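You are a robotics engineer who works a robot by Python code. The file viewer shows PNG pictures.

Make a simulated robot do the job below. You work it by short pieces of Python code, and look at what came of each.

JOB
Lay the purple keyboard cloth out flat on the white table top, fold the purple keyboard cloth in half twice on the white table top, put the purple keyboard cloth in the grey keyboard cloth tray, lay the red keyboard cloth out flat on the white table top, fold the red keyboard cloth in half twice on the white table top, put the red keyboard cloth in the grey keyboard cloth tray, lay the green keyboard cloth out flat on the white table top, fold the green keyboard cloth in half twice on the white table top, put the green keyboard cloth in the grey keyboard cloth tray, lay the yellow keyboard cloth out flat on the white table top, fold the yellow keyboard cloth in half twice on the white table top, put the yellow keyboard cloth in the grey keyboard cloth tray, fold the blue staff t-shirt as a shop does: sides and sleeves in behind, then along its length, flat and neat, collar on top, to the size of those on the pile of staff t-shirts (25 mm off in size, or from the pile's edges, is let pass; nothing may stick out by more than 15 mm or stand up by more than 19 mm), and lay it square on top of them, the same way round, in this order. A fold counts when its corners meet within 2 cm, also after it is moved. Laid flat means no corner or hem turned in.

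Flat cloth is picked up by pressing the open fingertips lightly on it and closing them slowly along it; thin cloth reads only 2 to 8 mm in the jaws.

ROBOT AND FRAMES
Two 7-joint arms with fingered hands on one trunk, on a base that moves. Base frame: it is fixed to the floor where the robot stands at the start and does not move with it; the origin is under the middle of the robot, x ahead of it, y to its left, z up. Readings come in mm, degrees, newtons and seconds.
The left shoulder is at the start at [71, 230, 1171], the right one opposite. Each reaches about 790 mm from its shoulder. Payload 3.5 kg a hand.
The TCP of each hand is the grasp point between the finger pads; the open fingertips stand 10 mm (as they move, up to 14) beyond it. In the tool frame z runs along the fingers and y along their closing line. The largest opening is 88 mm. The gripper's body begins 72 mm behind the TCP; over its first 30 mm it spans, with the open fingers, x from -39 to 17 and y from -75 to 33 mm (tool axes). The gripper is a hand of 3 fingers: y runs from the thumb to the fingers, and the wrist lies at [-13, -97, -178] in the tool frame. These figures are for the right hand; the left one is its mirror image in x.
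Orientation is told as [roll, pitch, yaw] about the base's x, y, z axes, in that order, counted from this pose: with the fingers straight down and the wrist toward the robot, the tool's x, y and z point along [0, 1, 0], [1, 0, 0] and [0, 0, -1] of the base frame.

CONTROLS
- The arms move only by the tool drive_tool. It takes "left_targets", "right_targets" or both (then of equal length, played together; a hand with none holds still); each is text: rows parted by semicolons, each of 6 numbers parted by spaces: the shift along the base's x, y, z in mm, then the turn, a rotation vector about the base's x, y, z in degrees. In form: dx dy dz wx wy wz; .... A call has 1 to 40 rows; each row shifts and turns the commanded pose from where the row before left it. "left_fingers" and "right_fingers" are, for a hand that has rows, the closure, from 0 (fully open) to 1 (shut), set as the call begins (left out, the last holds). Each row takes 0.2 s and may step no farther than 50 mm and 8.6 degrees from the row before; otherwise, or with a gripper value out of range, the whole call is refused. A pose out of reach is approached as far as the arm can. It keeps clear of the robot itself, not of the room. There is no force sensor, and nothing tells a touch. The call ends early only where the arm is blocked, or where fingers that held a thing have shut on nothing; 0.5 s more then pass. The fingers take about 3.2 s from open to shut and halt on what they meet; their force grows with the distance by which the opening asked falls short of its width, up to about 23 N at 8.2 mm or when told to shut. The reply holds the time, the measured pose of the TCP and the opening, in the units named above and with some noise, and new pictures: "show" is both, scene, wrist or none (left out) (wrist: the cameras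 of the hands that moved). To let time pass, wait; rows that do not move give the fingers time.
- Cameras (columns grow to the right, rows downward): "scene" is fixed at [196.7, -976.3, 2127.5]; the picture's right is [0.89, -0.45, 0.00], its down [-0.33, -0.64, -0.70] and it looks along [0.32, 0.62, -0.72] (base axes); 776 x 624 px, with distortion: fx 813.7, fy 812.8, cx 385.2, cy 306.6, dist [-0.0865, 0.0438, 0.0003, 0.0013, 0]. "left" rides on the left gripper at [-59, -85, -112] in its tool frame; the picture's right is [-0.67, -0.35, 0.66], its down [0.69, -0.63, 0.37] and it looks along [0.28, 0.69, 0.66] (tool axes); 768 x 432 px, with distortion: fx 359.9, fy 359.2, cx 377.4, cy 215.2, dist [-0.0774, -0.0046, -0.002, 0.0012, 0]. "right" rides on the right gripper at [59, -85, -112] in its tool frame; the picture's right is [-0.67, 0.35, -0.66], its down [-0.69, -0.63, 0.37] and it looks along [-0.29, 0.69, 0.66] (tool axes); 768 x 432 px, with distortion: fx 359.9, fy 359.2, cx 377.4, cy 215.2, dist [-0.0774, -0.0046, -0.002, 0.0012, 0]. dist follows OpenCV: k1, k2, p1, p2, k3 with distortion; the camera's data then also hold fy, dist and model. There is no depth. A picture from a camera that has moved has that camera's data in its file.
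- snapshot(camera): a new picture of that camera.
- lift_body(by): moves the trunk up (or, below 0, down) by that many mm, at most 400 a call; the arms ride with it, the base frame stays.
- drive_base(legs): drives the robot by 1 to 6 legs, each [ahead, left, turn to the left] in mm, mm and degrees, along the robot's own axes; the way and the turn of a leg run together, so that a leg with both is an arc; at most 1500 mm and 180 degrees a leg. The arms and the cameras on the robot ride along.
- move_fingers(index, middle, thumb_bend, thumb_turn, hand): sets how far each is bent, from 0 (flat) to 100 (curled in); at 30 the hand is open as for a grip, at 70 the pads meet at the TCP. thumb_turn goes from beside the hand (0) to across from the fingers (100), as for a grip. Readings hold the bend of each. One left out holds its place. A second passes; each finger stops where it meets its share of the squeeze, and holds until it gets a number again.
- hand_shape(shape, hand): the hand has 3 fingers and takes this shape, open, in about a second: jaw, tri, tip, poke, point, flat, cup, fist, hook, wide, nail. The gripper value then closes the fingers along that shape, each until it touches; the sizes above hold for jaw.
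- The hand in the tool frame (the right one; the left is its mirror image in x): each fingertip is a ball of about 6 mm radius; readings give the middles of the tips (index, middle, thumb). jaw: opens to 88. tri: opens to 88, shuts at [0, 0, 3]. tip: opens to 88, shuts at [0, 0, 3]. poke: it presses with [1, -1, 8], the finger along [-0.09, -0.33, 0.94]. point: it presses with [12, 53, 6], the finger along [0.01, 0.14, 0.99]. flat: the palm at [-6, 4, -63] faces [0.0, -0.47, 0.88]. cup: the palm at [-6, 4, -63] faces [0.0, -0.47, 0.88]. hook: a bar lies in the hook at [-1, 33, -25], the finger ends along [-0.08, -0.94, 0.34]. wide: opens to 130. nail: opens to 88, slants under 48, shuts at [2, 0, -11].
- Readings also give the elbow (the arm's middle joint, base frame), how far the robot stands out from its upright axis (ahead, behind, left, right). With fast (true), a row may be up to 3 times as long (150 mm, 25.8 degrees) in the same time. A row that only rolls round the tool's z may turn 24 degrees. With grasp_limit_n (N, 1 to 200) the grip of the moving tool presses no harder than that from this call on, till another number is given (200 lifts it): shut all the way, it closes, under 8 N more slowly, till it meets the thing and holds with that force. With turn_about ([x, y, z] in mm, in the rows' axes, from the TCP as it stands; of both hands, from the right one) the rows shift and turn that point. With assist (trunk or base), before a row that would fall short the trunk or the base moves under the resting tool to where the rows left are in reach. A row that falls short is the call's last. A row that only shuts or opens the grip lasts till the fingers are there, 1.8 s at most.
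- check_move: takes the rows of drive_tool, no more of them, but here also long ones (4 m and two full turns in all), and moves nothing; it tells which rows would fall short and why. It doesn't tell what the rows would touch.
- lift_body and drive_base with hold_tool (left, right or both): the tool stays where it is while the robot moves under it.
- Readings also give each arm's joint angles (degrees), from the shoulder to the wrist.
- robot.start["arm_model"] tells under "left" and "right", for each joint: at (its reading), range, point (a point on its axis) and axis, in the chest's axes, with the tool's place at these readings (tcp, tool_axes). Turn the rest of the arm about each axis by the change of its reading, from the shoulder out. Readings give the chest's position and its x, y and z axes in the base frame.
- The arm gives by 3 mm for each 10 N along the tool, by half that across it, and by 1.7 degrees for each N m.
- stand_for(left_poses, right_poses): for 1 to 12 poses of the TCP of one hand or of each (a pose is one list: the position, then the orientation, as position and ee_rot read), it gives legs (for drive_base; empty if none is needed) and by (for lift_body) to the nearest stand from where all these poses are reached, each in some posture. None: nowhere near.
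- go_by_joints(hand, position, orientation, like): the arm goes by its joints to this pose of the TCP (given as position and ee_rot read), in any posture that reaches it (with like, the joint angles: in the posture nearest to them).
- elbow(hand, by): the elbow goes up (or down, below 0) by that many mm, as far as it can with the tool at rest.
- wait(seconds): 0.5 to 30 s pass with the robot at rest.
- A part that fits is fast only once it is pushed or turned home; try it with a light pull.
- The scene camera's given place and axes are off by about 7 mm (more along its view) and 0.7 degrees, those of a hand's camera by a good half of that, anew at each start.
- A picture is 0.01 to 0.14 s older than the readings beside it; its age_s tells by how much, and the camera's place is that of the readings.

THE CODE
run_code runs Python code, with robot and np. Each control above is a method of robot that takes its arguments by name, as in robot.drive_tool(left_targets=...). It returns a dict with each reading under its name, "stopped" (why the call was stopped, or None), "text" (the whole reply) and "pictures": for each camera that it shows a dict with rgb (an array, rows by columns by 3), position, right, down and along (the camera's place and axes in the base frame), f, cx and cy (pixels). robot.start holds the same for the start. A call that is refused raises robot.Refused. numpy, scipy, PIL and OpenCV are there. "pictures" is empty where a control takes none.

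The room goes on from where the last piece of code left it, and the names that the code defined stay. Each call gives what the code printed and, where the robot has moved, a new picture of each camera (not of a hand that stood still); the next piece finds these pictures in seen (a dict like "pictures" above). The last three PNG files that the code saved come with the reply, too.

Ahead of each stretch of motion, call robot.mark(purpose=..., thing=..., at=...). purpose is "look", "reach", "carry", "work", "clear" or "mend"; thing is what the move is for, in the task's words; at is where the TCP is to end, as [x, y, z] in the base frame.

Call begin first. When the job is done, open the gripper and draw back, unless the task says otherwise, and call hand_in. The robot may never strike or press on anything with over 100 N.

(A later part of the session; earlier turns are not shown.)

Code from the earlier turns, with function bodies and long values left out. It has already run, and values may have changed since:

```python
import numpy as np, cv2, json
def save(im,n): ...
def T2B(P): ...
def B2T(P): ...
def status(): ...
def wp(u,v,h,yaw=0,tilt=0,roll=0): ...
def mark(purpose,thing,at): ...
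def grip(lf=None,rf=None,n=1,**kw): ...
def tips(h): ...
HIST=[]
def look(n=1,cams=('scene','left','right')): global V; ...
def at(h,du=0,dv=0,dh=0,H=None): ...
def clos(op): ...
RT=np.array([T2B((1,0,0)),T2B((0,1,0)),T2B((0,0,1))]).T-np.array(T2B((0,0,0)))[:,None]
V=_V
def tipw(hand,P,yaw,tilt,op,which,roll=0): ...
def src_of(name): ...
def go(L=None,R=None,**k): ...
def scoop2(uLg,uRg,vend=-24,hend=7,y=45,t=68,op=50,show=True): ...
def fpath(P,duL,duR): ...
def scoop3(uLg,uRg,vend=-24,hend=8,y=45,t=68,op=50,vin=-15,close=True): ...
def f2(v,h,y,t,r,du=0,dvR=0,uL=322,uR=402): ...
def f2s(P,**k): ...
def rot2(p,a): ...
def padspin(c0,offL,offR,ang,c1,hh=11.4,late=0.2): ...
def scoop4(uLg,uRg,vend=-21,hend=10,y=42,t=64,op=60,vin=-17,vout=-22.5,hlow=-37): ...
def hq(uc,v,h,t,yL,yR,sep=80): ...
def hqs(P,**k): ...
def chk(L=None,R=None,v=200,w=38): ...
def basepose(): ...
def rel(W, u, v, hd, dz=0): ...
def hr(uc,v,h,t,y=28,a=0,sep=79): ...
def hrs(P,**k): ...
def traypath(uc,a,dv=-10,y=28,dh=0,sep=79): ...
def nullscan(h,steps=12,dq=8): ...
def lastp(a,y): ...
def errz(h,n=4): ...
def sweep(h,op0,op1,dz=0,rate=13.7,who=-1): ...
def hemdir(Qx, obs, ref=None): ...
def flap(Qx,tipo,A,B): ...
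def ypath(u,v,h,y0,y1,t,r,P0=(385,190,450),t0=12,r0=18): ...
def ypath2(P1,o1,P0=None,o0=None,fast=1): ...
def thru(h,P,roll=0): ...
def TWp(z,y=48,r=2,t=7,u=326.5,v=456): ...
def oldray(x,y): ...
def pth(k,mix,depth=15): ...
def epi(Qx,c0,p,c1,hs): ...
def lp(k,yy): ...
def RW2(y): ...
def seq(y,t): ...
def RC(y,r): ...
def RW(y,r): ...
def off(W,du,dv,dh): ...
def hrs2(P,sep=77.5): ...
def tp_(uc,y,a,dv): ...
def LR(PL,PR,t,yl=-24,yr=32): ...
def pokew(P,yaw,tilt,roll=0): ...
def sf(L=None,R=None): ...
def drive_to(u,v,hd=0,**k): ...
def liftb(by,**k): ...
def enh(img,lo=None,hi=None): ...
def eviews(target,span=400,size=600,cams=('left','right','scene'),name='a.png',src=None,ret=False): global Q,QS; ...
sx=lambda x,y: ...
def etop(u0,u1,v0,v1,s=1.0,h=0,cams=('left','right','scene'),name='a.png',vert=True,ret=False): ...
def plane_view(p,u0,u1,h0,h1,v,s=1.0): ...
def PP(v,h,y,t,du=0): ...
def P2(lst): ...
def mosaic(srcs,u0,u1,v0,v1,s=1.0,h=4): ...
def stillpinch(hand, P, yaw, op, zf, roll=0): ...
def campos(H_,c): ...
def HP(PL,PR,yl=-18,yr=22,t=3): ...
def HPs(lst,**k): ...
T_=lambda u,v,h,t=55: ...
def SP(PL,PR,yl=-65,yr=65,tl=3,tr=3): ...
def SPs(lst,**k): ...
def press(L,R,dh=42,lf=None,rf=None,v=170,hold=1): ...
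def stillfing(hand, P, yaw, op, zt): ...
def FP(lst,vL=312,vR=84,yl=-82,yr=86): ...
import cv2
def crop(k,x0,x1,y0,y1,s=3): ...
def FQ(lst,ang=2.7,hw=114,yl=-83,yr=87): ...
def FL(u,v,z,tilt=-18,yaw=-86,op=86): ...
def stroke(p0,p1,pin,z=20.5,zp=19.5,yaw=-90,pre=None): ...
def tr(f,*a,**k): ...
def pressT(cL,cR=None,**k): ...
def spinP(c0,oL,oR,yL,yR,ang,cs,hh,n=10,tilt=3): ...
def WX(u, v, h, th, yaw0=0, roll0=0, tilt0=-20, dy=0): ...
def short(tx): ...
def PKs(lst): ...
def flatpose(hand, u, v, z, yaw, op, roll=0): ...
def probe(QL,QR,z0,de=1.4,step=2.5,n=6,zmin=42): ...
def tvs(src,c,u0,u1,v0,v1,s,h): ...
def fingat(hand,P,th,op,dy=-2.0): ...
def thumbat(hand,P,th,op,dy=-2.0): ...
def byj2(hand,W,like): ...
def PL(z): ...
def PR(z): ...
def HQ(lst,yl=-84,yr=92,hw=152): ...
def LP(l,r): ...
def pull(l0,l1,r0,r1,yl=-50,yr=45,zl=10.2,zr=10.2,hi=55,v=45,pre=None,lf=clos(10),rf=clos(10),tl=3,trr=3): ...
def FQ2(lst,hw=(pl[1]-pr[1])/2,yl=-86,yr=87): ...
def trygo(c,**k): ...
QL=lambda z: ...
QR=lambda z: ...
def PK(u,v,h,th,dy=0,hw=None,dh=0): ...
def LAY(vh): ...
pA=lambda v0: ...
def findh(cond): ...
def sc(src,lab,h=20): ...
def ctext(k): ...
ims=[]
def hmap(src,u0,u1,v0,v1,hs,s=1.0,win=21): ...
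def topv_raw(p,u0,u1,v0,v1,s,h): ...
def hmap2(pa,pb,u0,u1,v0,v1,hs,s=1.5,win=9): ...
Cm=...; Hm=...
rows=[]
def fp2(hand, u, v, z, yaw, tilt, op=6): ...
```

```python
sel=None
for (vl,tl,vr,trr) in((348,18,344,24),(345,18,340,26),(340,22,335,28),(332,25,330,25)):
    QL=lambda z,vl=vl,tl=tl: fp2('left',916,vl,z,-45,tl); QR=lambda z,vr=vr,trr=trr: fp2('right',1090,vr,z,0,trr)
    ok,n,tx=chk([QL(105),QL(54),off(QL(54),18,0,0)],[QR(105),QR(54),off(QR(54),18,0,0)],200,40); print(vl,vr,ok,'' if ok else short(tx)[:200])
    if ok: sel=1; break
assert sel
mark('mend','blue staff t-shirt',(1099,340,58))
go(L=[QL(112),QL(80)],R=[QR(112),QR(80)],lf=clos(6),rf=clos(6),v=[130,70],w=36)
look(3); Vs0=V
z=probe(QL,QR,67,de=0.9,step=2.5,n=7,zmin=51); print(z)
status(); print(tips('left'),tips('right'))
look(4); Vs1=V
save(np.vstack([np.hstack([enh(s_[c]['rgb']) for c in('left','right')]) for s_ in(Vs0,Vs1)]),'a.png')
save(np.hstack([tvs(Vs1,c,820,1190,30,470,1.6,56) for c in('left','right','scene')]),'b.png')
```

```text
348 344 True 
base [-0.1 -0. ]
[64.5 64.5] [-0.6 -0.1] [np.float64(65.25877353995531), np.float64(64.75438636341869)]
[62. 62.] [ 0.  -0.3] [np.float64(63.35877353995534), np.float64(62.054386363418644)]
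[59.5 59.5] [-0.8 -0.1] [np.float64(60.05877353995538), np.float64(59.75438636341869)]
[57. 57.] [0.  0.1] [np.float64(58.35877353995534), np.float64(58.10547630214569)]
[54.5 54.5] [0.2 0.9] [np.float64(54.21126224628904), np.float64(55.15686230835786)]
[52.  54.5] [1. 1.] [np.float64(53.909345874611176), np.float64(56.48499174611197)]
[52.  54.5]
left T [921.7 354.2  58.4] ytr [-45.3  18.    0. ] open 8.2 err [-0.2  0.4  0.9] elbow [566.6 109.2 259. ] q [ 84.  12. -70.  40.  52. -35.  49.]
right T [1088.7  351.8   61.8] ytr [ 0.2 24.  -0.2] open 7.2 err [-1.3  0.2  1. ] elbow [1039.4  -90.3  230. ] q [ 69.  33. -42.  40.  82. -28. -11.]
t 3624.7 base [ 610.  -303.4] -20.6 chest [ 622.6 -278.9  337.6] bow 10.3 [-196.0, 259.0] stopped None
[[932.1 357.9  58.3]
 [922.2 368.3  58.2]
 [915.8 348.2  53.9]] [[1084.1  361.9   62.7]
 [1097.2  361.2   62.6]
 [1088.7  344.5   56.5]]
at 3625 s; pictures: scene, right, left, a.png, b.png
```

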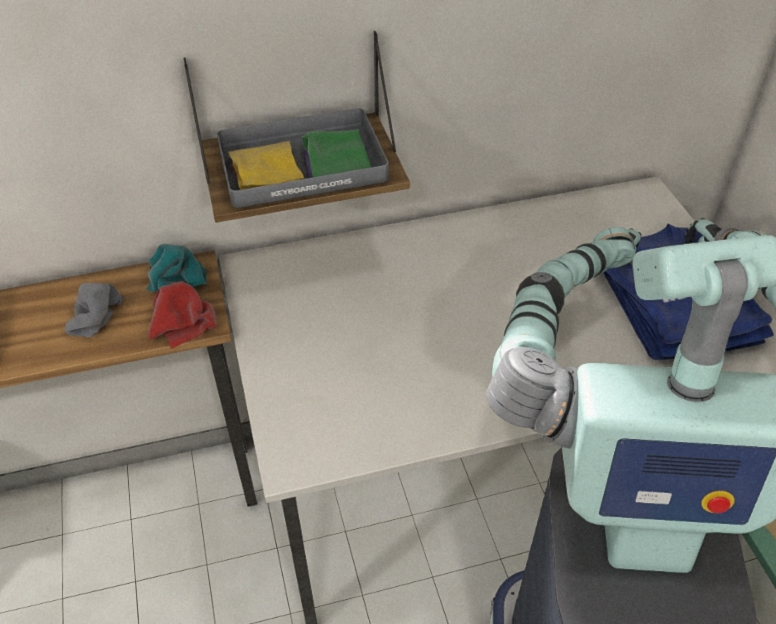

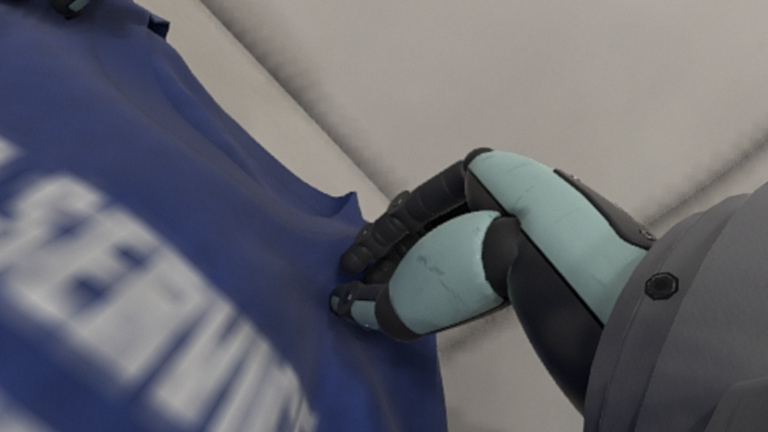

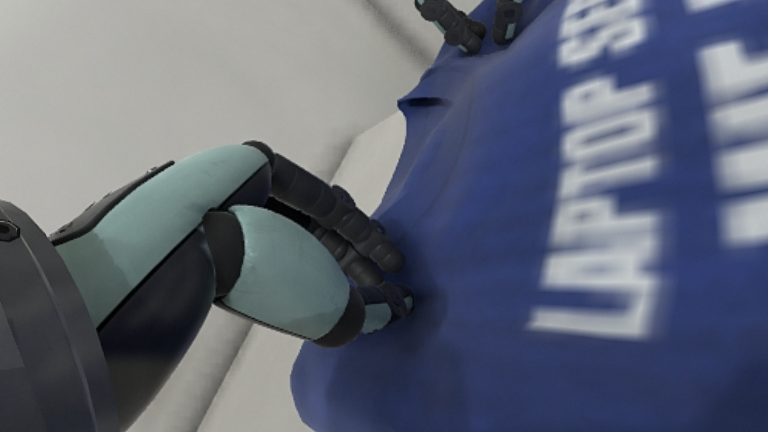

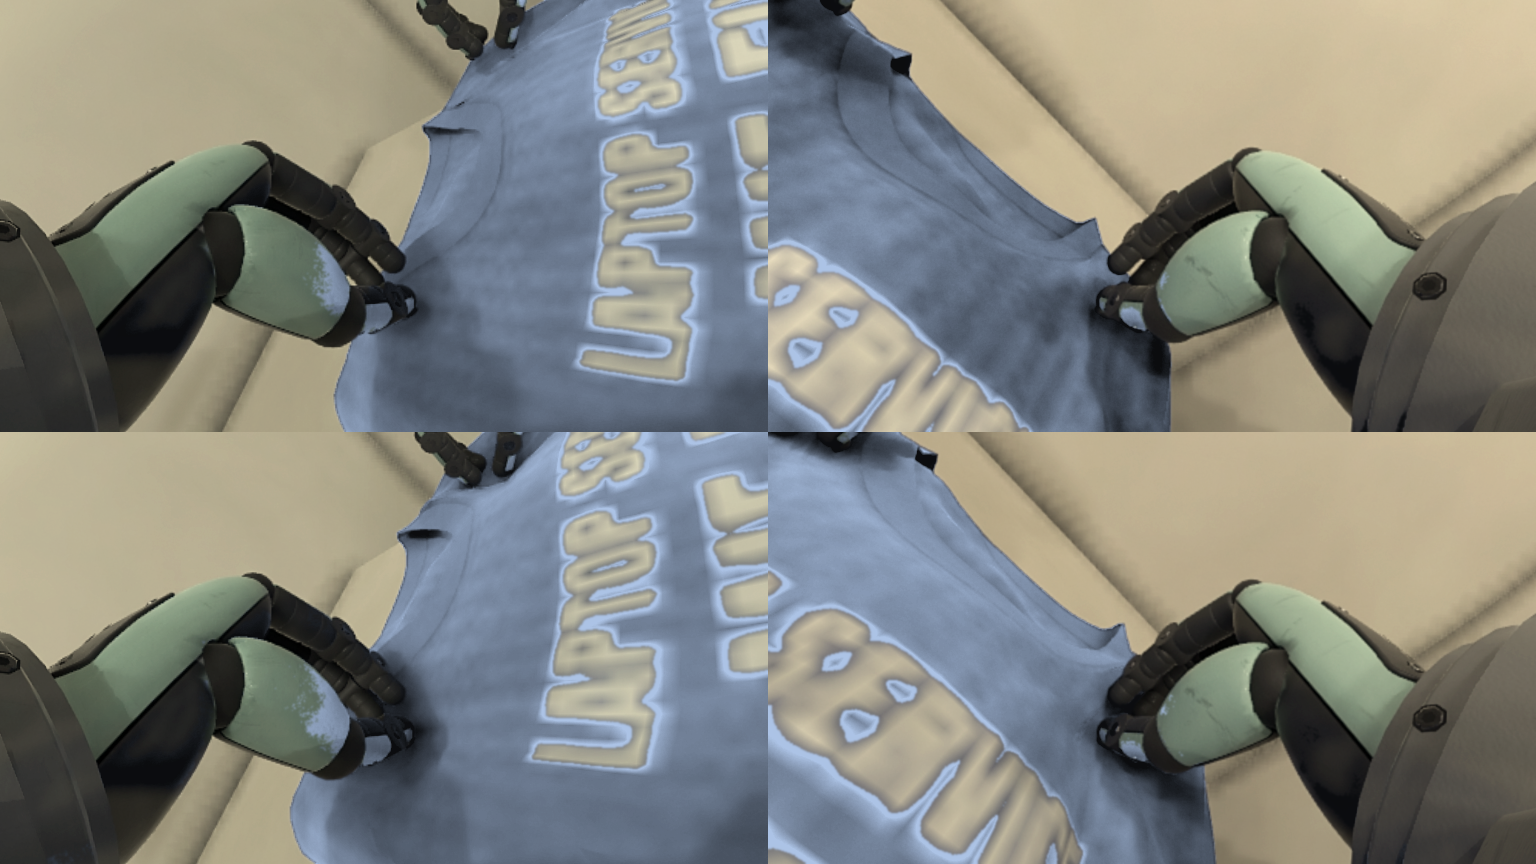

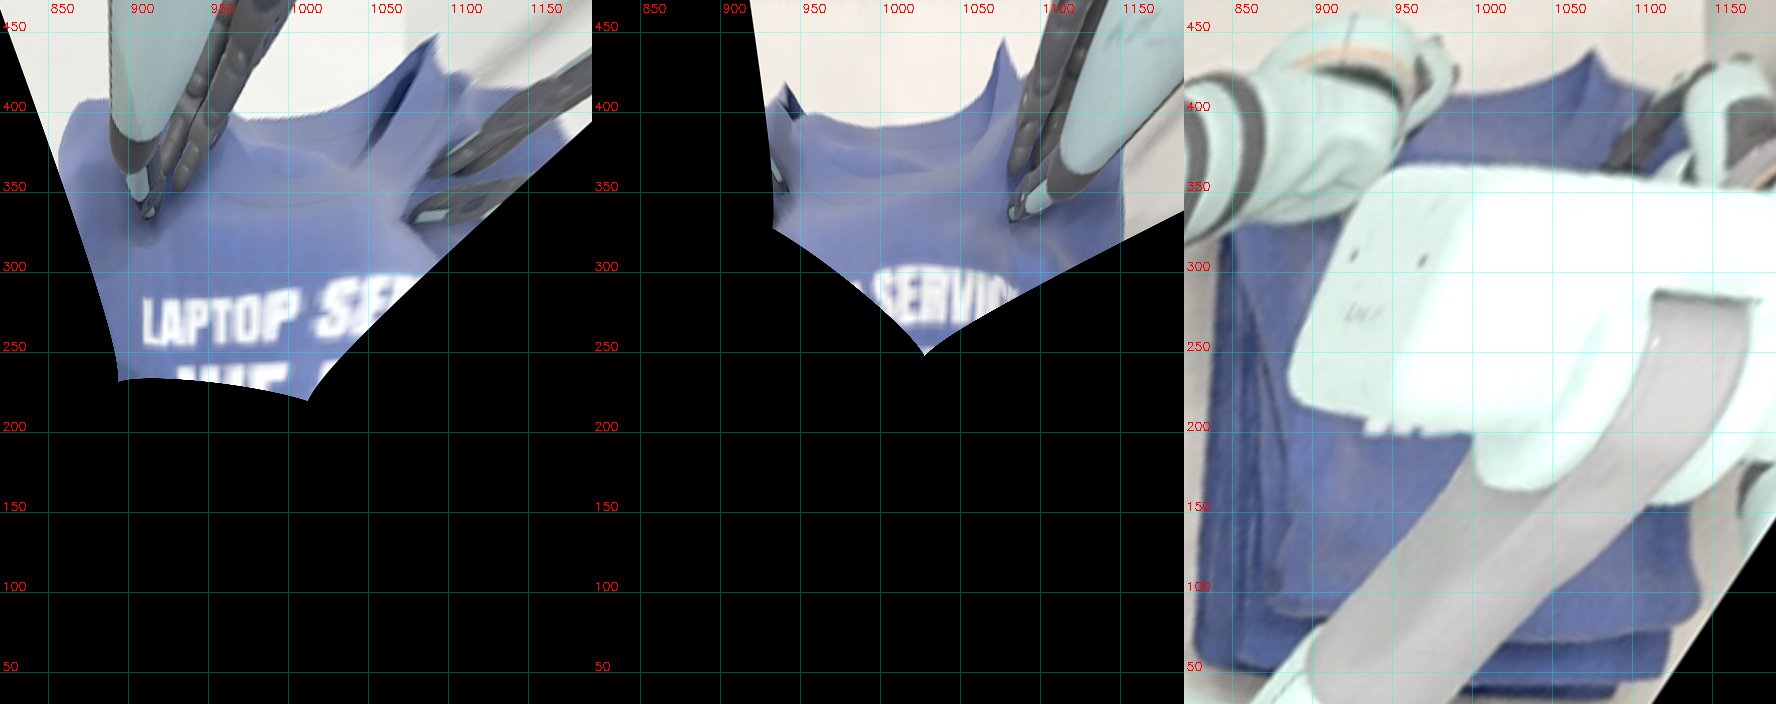

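```python
tr(go,L=at('left',9,-1,0.4),R=at('right',9,-1,0.4),v=12,hold=1)
print(errz('left'),errz('right')); print(tips('left')[2],tips('right')[2])
look(4); Vs2=V
save(np.vstack([np.hstack([tvs(s_,c,830,1180,220,470,2.0,56) for c in('left','right')]) for s_ in(Vs1,Vs2)]),'a.png')
save(np.hstack([tvs(s_,'scene',810,1190,20,470,2.0,50) for s_ in(Vs1,Vs2)]),'b.png')
```

```text
[-0.7  0.8  0.3] [-1.6  0.1  1. ]
[926.  349.9  54.7] [1097.3  342.3   54.7]
at 3627 s; pictures: scene, right, left, a.png, b.png
```

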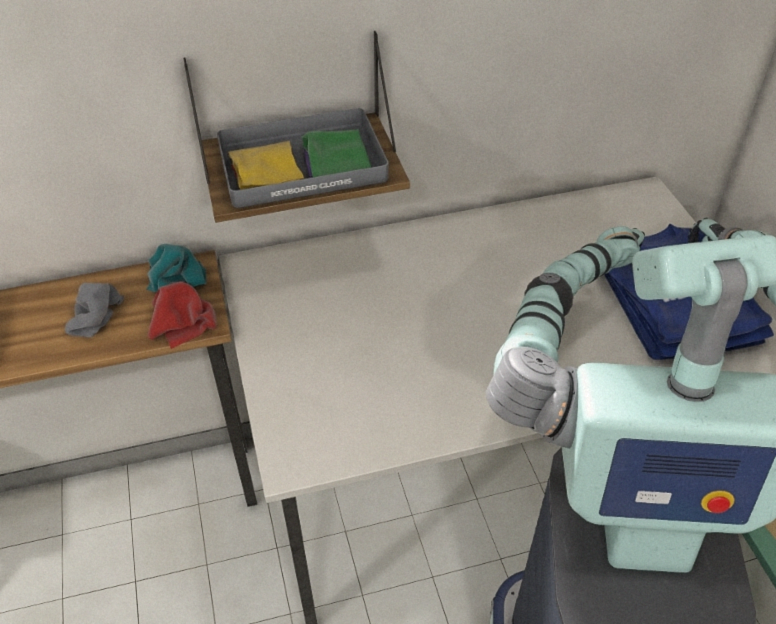

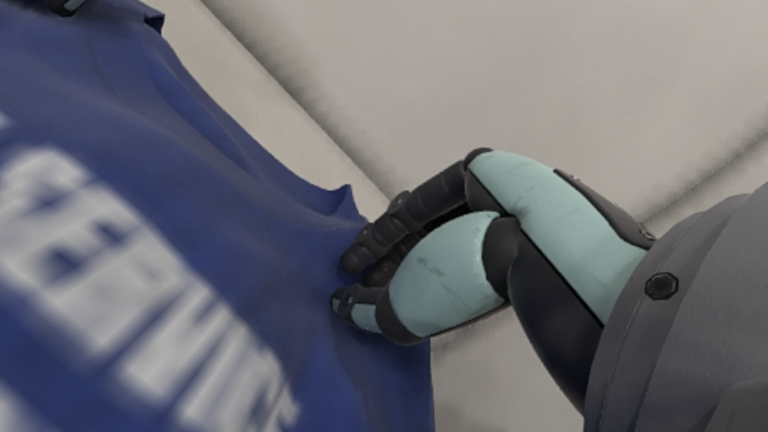

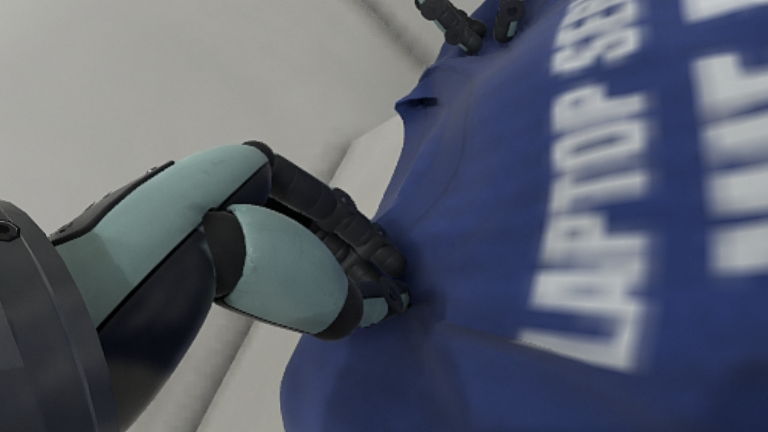

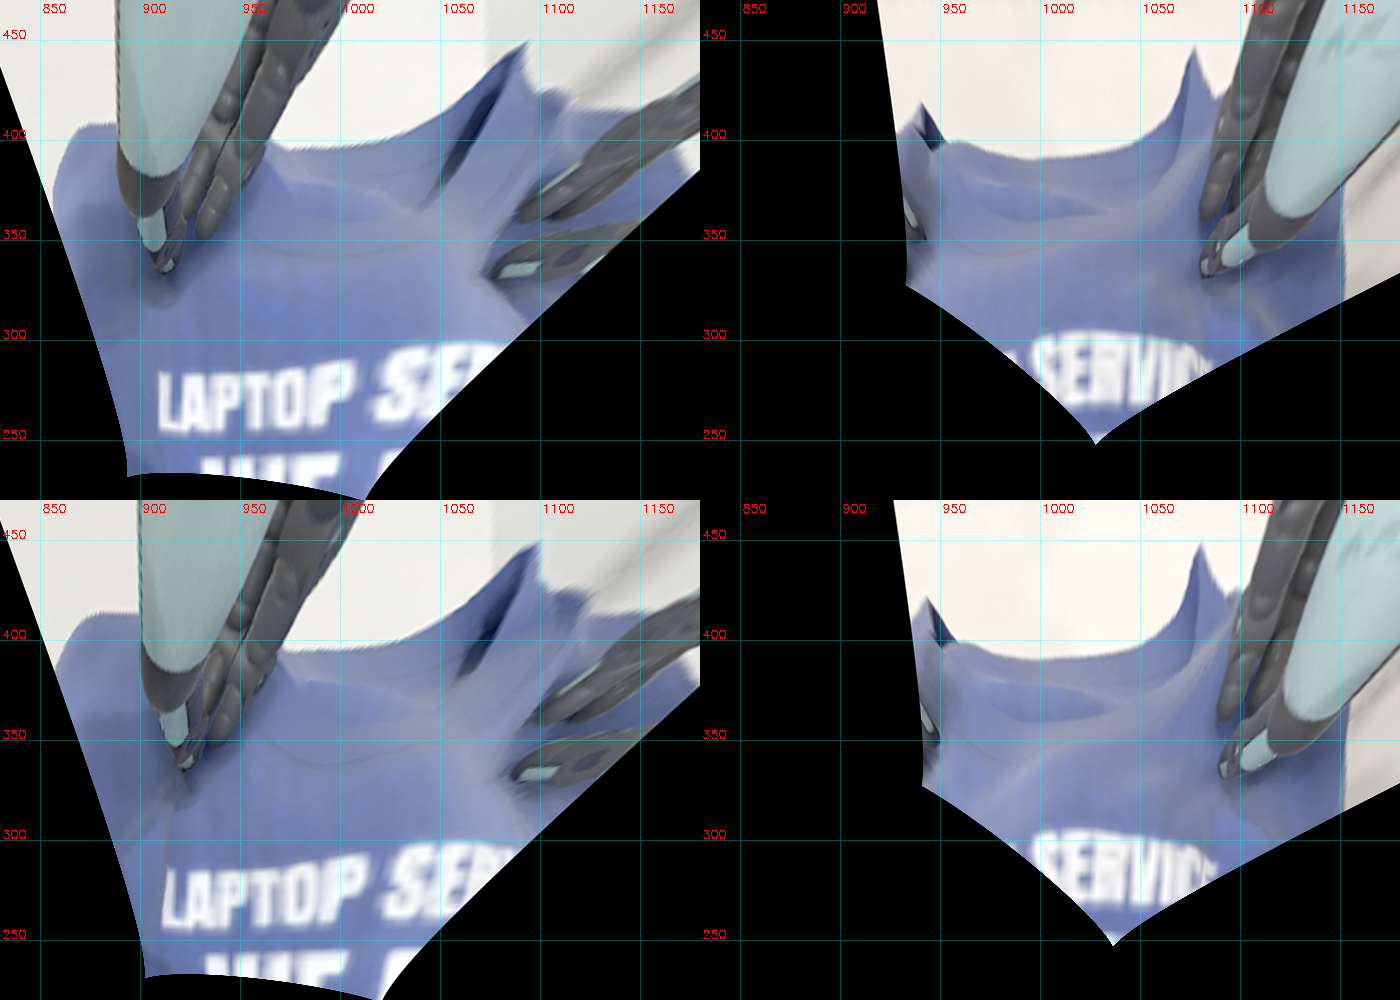

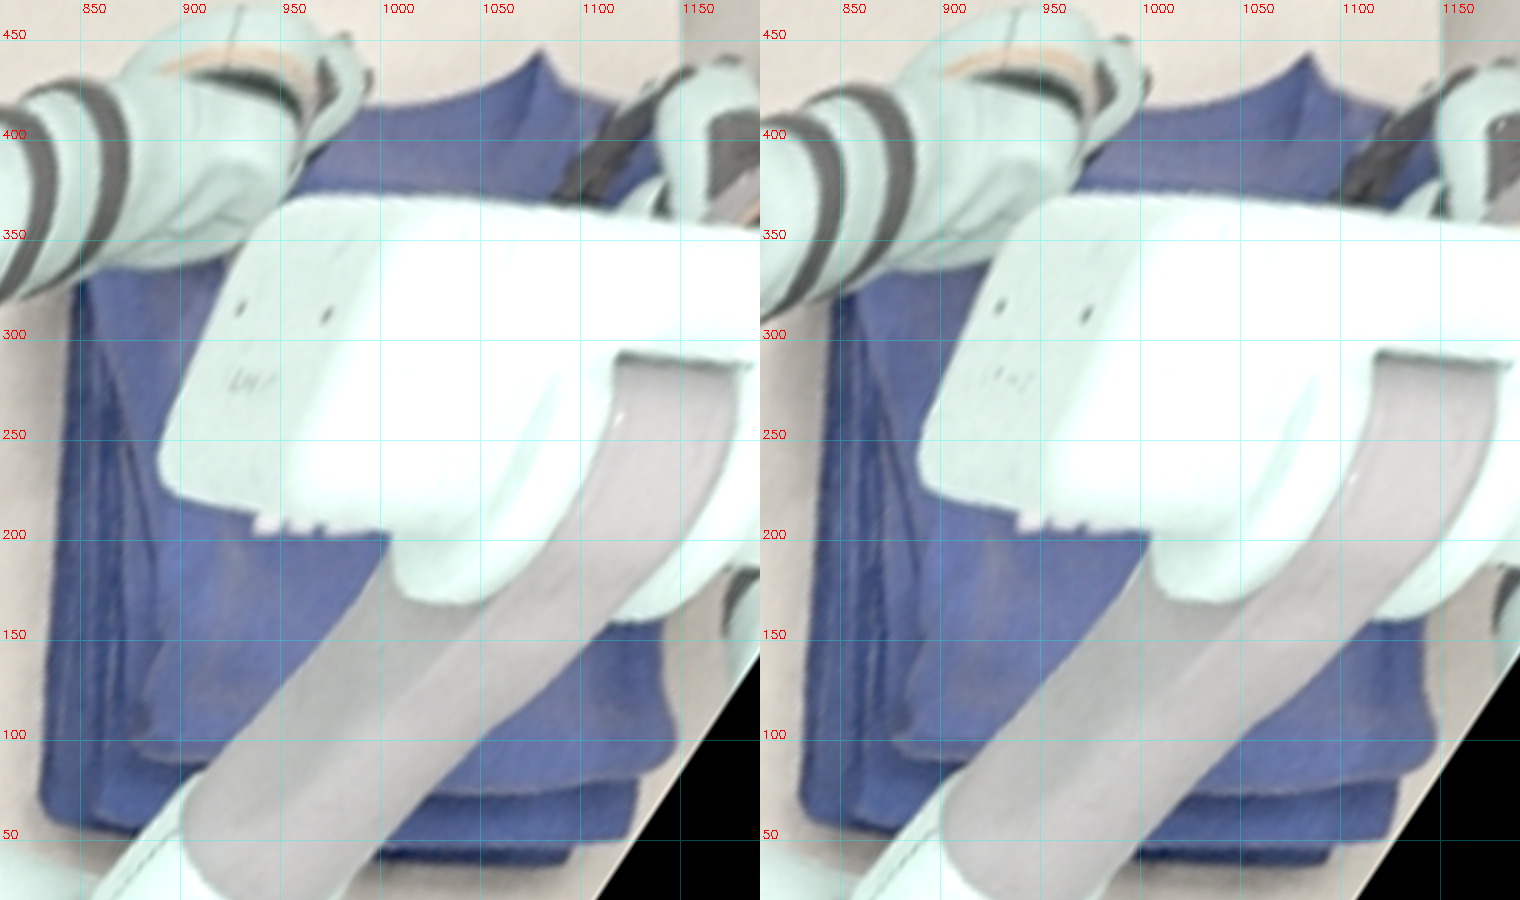

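```python
tr(go,L=at('left',8,-2,1.2),R=at('right',8,-2,1.0),v=10,hold=1)
print(errz('left'),errz('right')); print(tips('left')[2],tips('right')[2])
look(3); Vs3=V
mark('mend','blue staff t-shirt',(1078,140,58))
tr(trygo,[([at('left',0,-3,28),wp(872,215,165,y,8,0)],[at('right',0,-3,28),wp(1140,205,165,yr,8,0)]) for y,yr in((-35,22),(-45,30),(-30,15))],lf=clos(30),rf=clos(30),v=[50,130],hold=1)
status(); look(4); Vs4=V
for c in('left','right'): print(B2T(V[c]['position']).round(0))
save(np.hstack([tvs(Vs3,c,830,1180,220,470,2.0,56) for c in('left','right')]),'a.png')
save(np.hstack([tvs(V,c,820,1190,30,470,2.0,54) for c in('left','right')]),'b.png')
save(np.hstack([tvs(s_,'scene',810,1190,20,470,2.0,50) for s_ in(Vs3,Vs4)]),'c.png')
```

```text
[ 0.2  0.8 -0.2] [-1.   0.6  0.1]
[933.2 347.2  53.5] [1105.9  340.8   54.8]
left T [871.9 215.1 164. ] ytr [-34.9   8.   -0. ] open 30.9 err [-0.1  0.1 -1. ] elbow [504.7 146.3 307. ] q [ 89.  28. -66.  92.  68. -92.  97.]
right T [1139.3  205.3  164.8] ytr [21.8  7.9  0.1] open 30.5 err [-0.7  0.3 -0.2] elbow [1132.4 -183.3  289. ] q [ 66.  61. -36.  67. 115. -72. -13.]
t 3635.0 base [ 610.  -303.4] -20.6 chest [ 623.5 -278.7  337.9] bow 10.4 [-196.0, 259.0] stopped None
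[863.  95. 266.]
[1123.   90.  267.]
at 3635 s; pictures: scene, right, left, a.png, b.png, c.png
```

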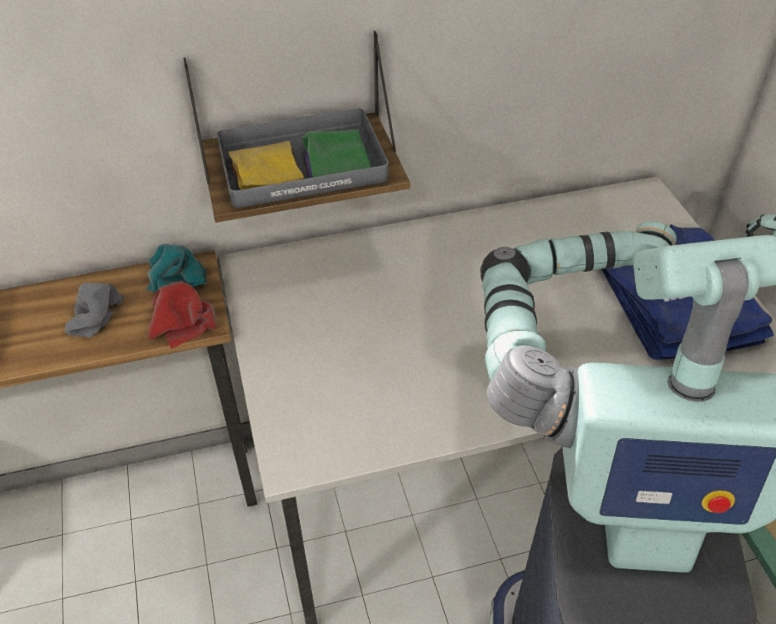

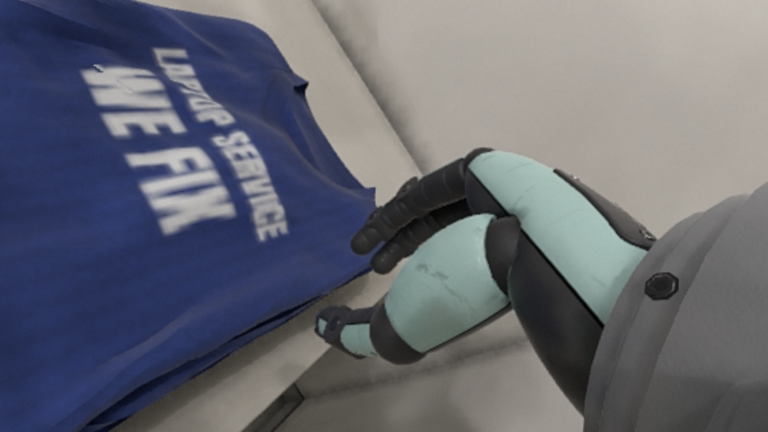

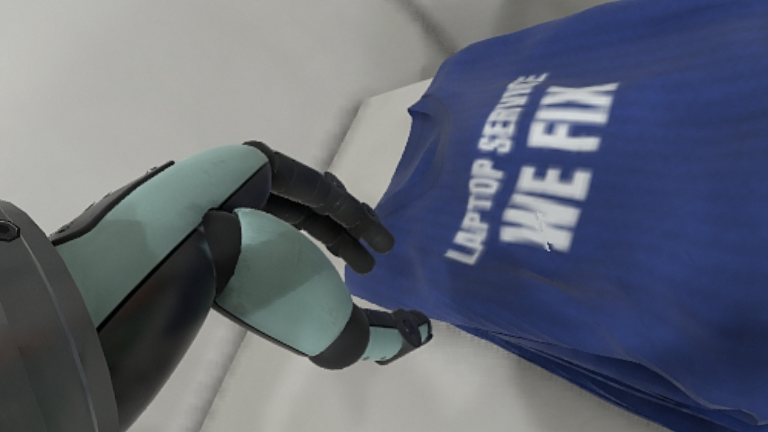

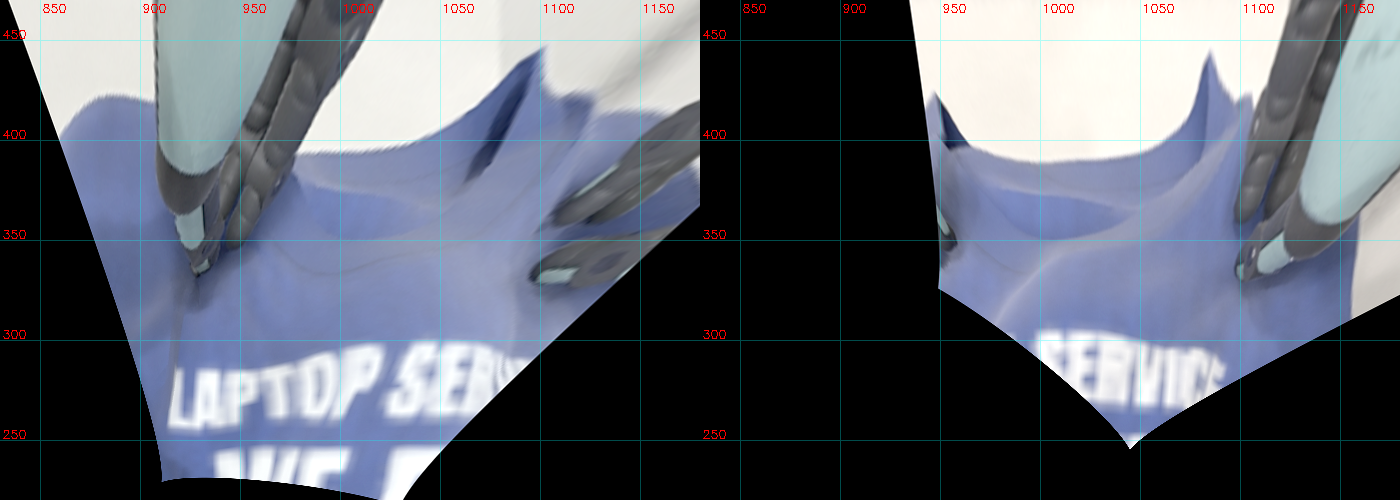

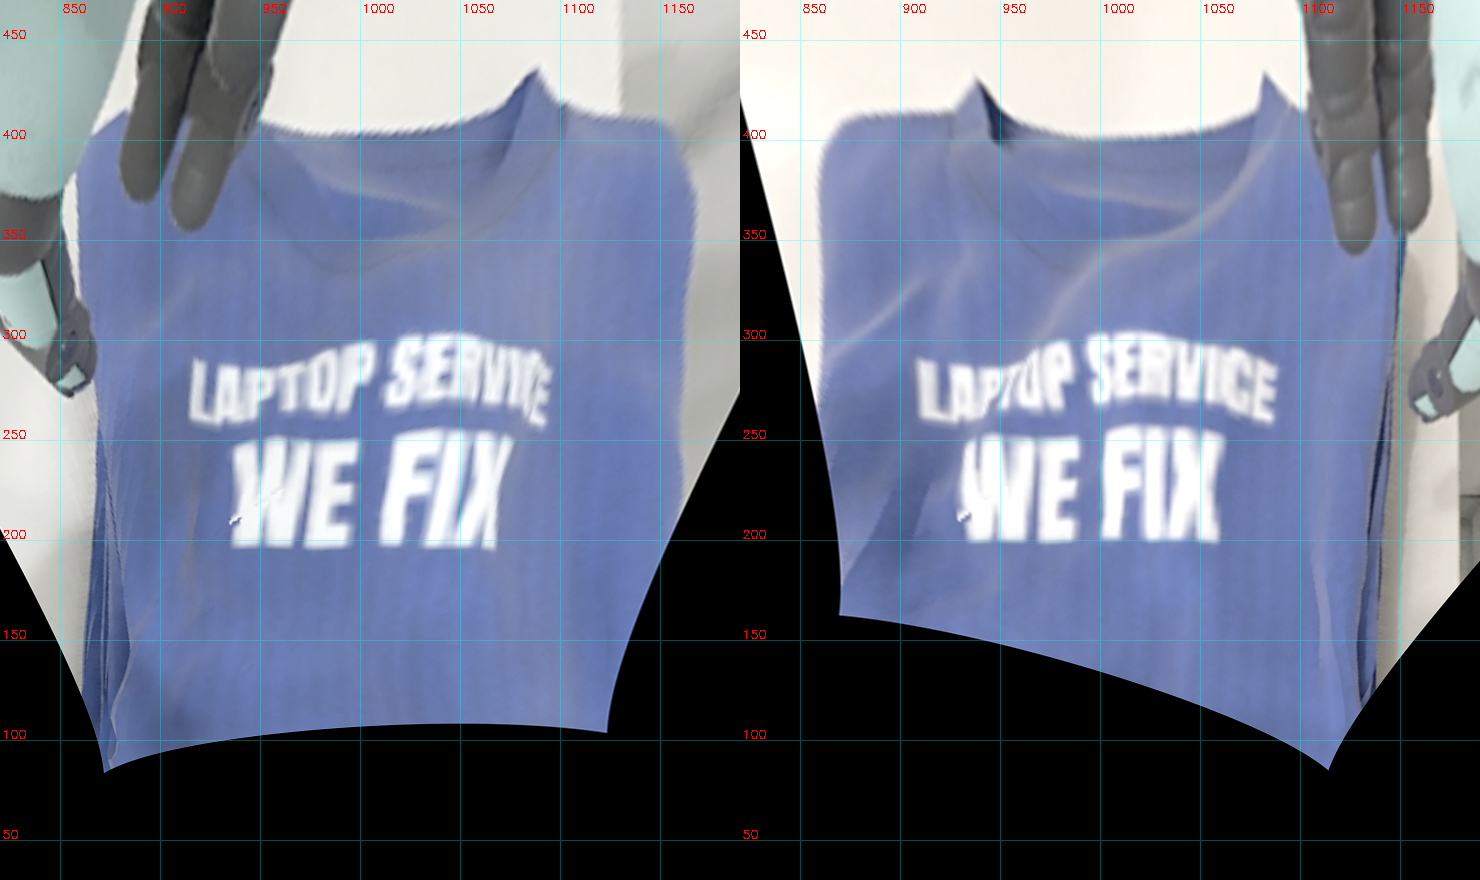

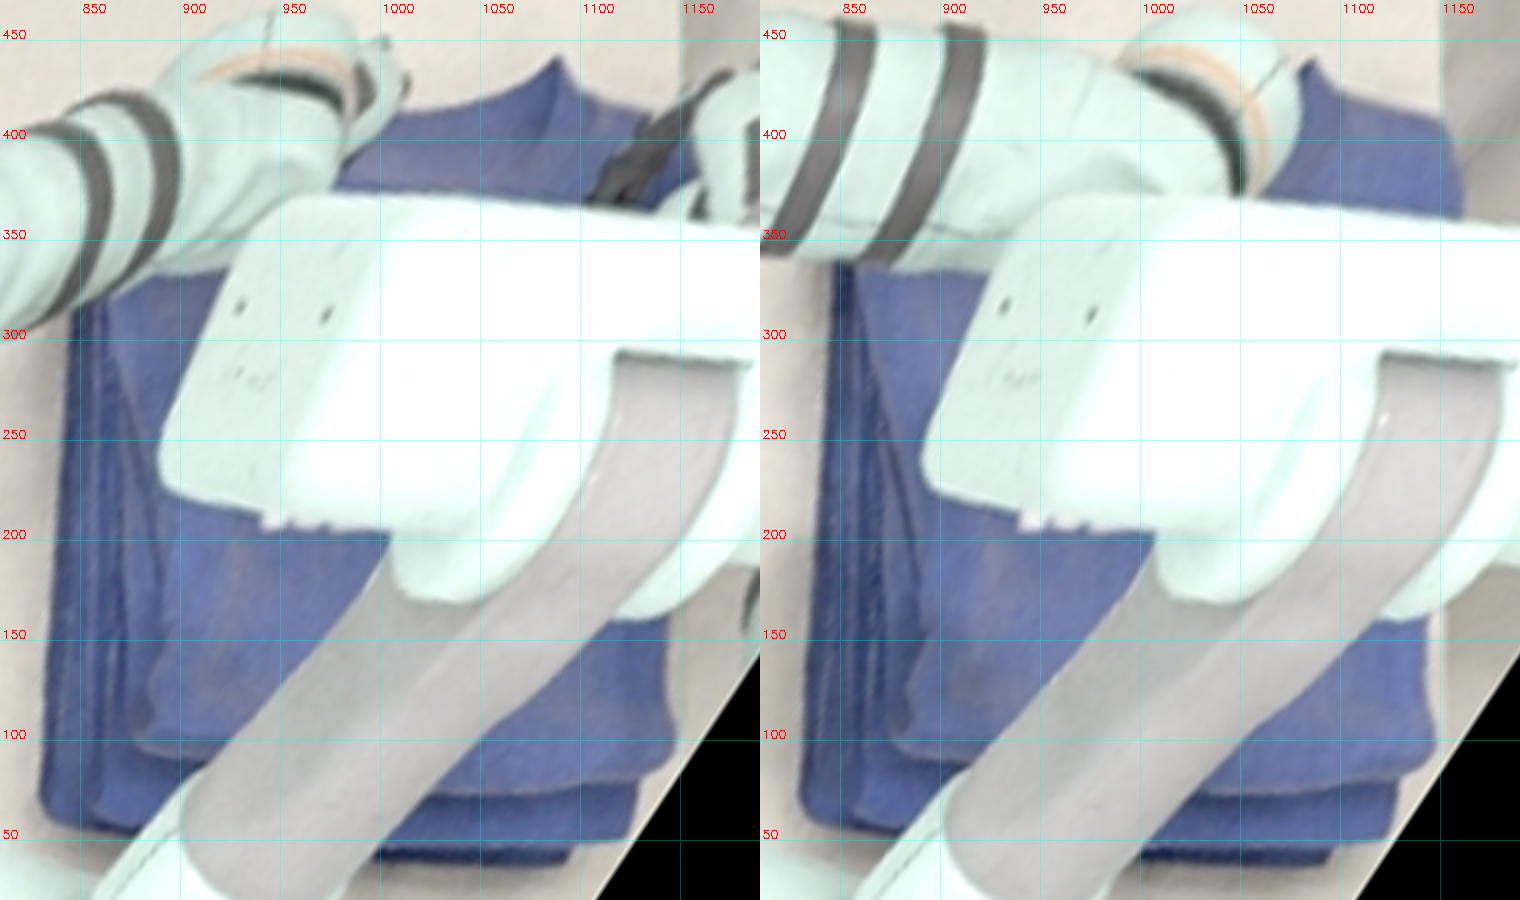

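```python
sel=None
for yl in(-8,-15,-22):
    QL=lambda z,yl=yl: flatpose('left',934,128,z,yl,36); QR=lambda z: flatpose('right',1076,123,z,0,36)
    ok,n,tx=chk([QL(95),QL(48),off(QL(64),0,-50,0)],[QR(95),QR(48),off(QR(64),0,-50,0)],120); print(yl,ok,'' if ok else short(tx))
    if ok: sel=yl; break
assert sel is not None
go(L=[QL(100),QL(78)],R=[QR(100),QR(78)],lf=clos(36),rf=clos(36),v=[120,60])
look(2); Vt0=V
z=probe(QL,QR,60,de=0.7,step=2.0,n=6,zmin=50); print(z)
status(); print(tips('left'),tips('right'))
look(3); Vt1=V
save(np.vstack([np.hstack([eviews((934,115,55),span=220,size=640,cams=('left',),src=s_,ret=True),eviews((1076,110,55),span=220,size=640,cams=('right',),src=s_,ret=True)])[100:560] for s_ in(Vt0,Vt1)]),'a.png')
save(tvs(V,'scene',810,1190,20,470,2.0,50),'b.png')
```

```text
-8 True 
base [-0.4 -0.1]
[58. 58.] [0.3 0.8] [np.float64(56.97743957646583), np.float64(58.81661559011923)]
[56. 58.] [0.5 0.8] [np.float64(54.07399577500837), np.float64(58.81661559011923)]
[54. 58.] [1.6 0.7] [np.float64(55.117267920843574), np.float64(57.31435436296101)]
[54. 56.] [1.6 1.2] [np.float64(55.07323305001762), np.float64(56.43593397150187)]
[54. 56.]
left T [934.1 127.8  57.5] ytr [-8.1  2.1 -0.2] open 37.0 err [ 0.1 -0.2  1.2] elbow [621.7  70.6 263. ] q [  89.   -0.  -75.   67.   71. -110.  134.]
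right T [1074.7  122.4   59.4] ytr [0.1 2.1 0.2] open 36.4 err [-1.3 -0.6  1.1] elbow [1153.7 -260.6  269. ] q [ 50.  71. -46. 103.  75. -56.  41.]
t 3641.0 base [ 610.  -303.4] -20.6 chest [ 623.3 -279.9  336.7] bow 10.4 [-196.0, 259.0] stopped None
[[942.4 150.9  55.2]
 [928.5 153.1  55.8]
 [930.4 102.9  55.1]] [[1069.8  146.9   57.2]
 [1083.8  146.1   57.4]
 [1074.9   98.8   56.4]]
at 3641 s; pictures: scene, right, left, a.png, b.png
```

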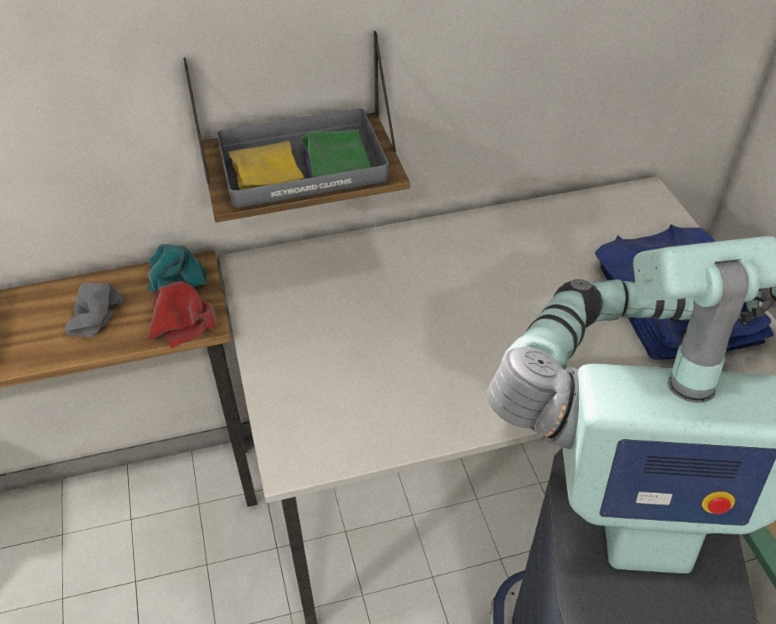

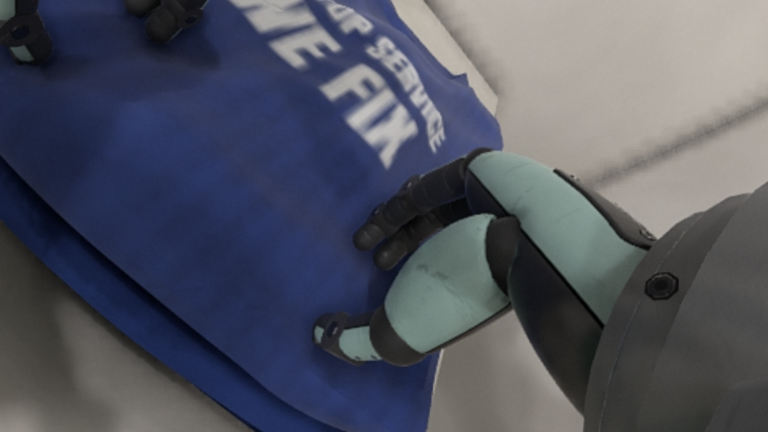

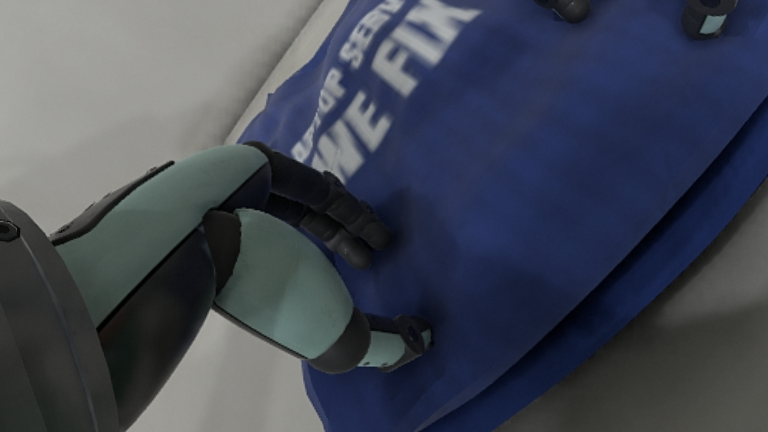

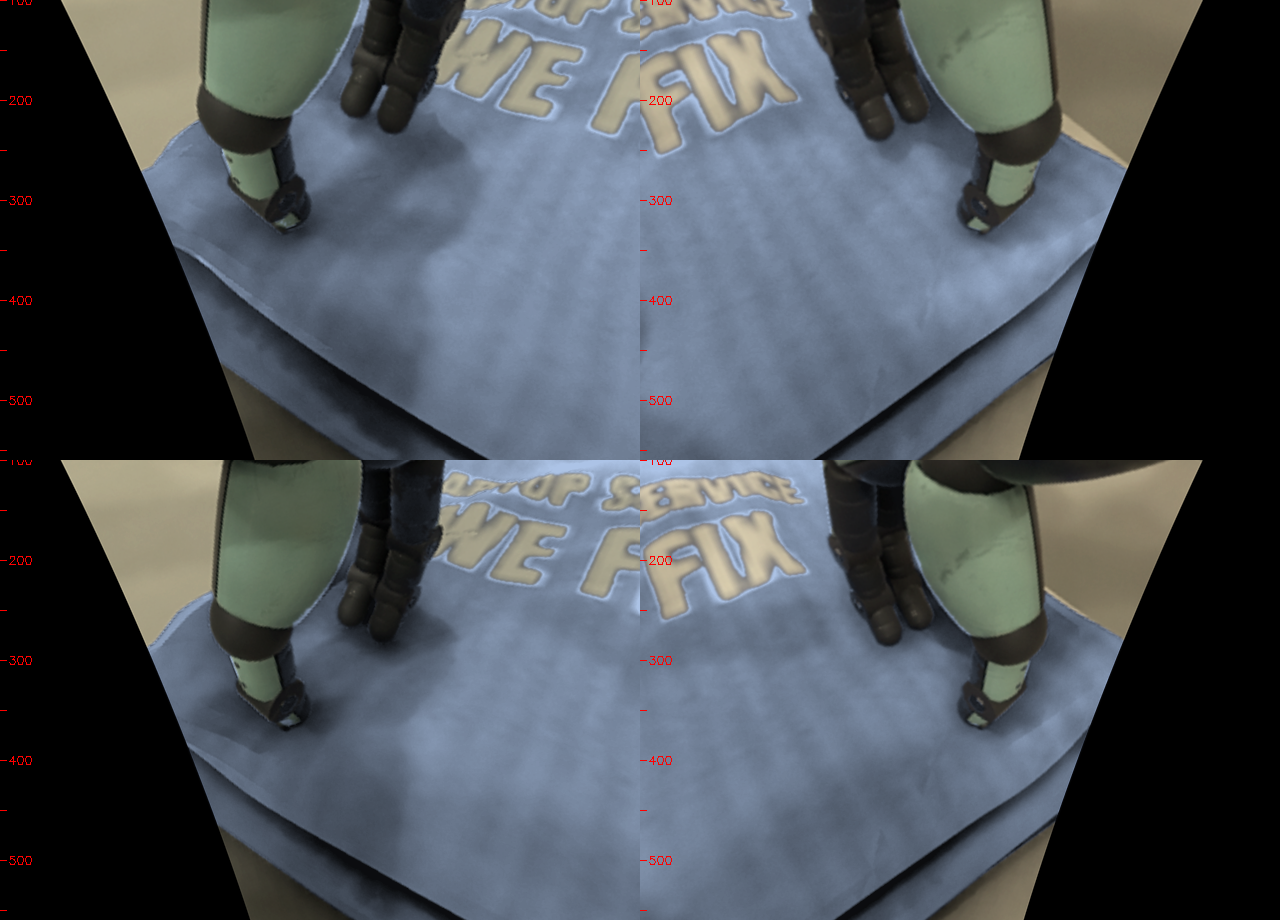

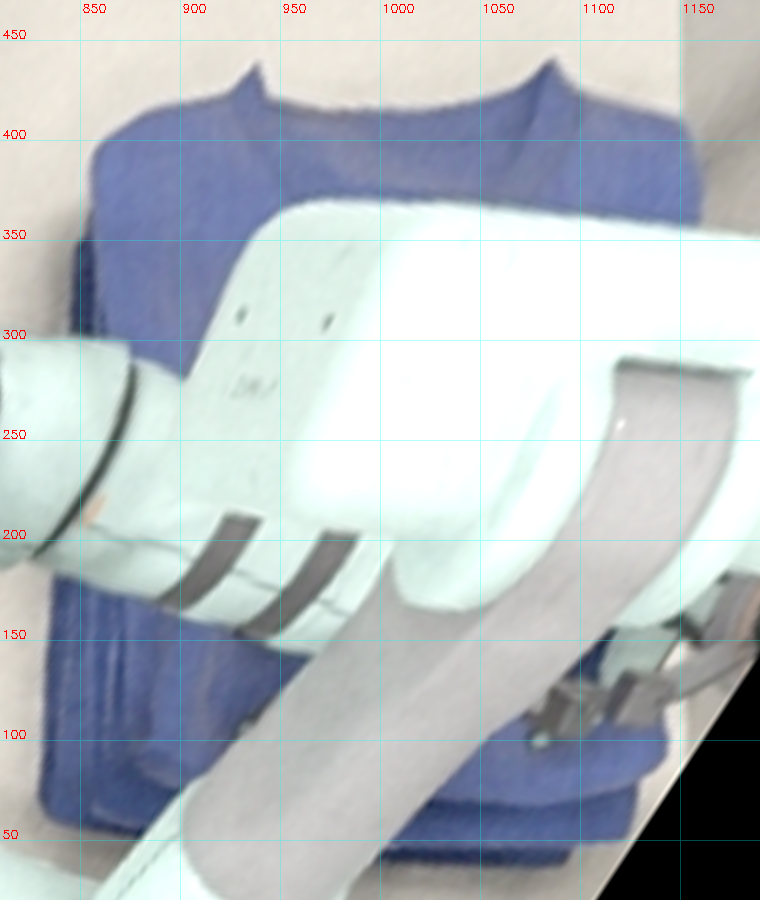

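```python
go(L=QL(54.6),R=QR(56.4),v=20)
tr(grip,1.0,1.0,9); print(tips('left'),tips('right'),errz('left'),errz('right'))
look(2); Vt2=V
tr(go,L=at('left',0,-3,11),R=at('right',0,-3,10),v=22,hold=1)
look(3); Vt3=V; status()
save(np.vstack([np.hstack([eviews((934,115,55),span=220,size=640,cams=('left',),src=s_,ret=True),eviews((1076,110,55),span=220,size=640,cams=('right',),src=s_,ret=True)])[100:560] for s_ in(Vt2,Vt3)]),'a.png')
save(np.hstack([tvs(s_,'scene',810,1190,20,470,1.6,50) for s_ in(Vt1,Vt2,Vt3)]),'b.png')
```

```text
[[939.2 126.5  55.3]
 [925.  128.   53.9]
 [931.8 113.7  55.5]] [[1069.7  124.8   57.5]
 [1083.9  126.5   56.1]
 [1073.6  111.8   55.8]] [ 0.2 -0.2  1. ] [-1.3 -0.1  1. ]
left T [934.2 124.9  67.1] ytr [-8.1  2.1 -0.2] open 0.0 err [ 0.2 -0.1 -0.8] elbow [621.3  72.6 267. ] q [  89.    0.  -74.   69.   73. -113.  135.]
right T [1074.7  119.9   68.7] ytr [0.1 2.2 0.2] open 0.0 err [-1.3 -0.1 -0. ] elbow [1155.3 -263.3  275. ] q [ 50.  72. -46. 104.  76. -57.  42.]
t 3648.7 base [ 610.1 -303.3] -20.6 chest [ 624.  -279.   336.6] bow 10.4 [-196.0, 259.0] stopped None
at 3649 s; pictures: scene, right, left, a.png, b.png
```

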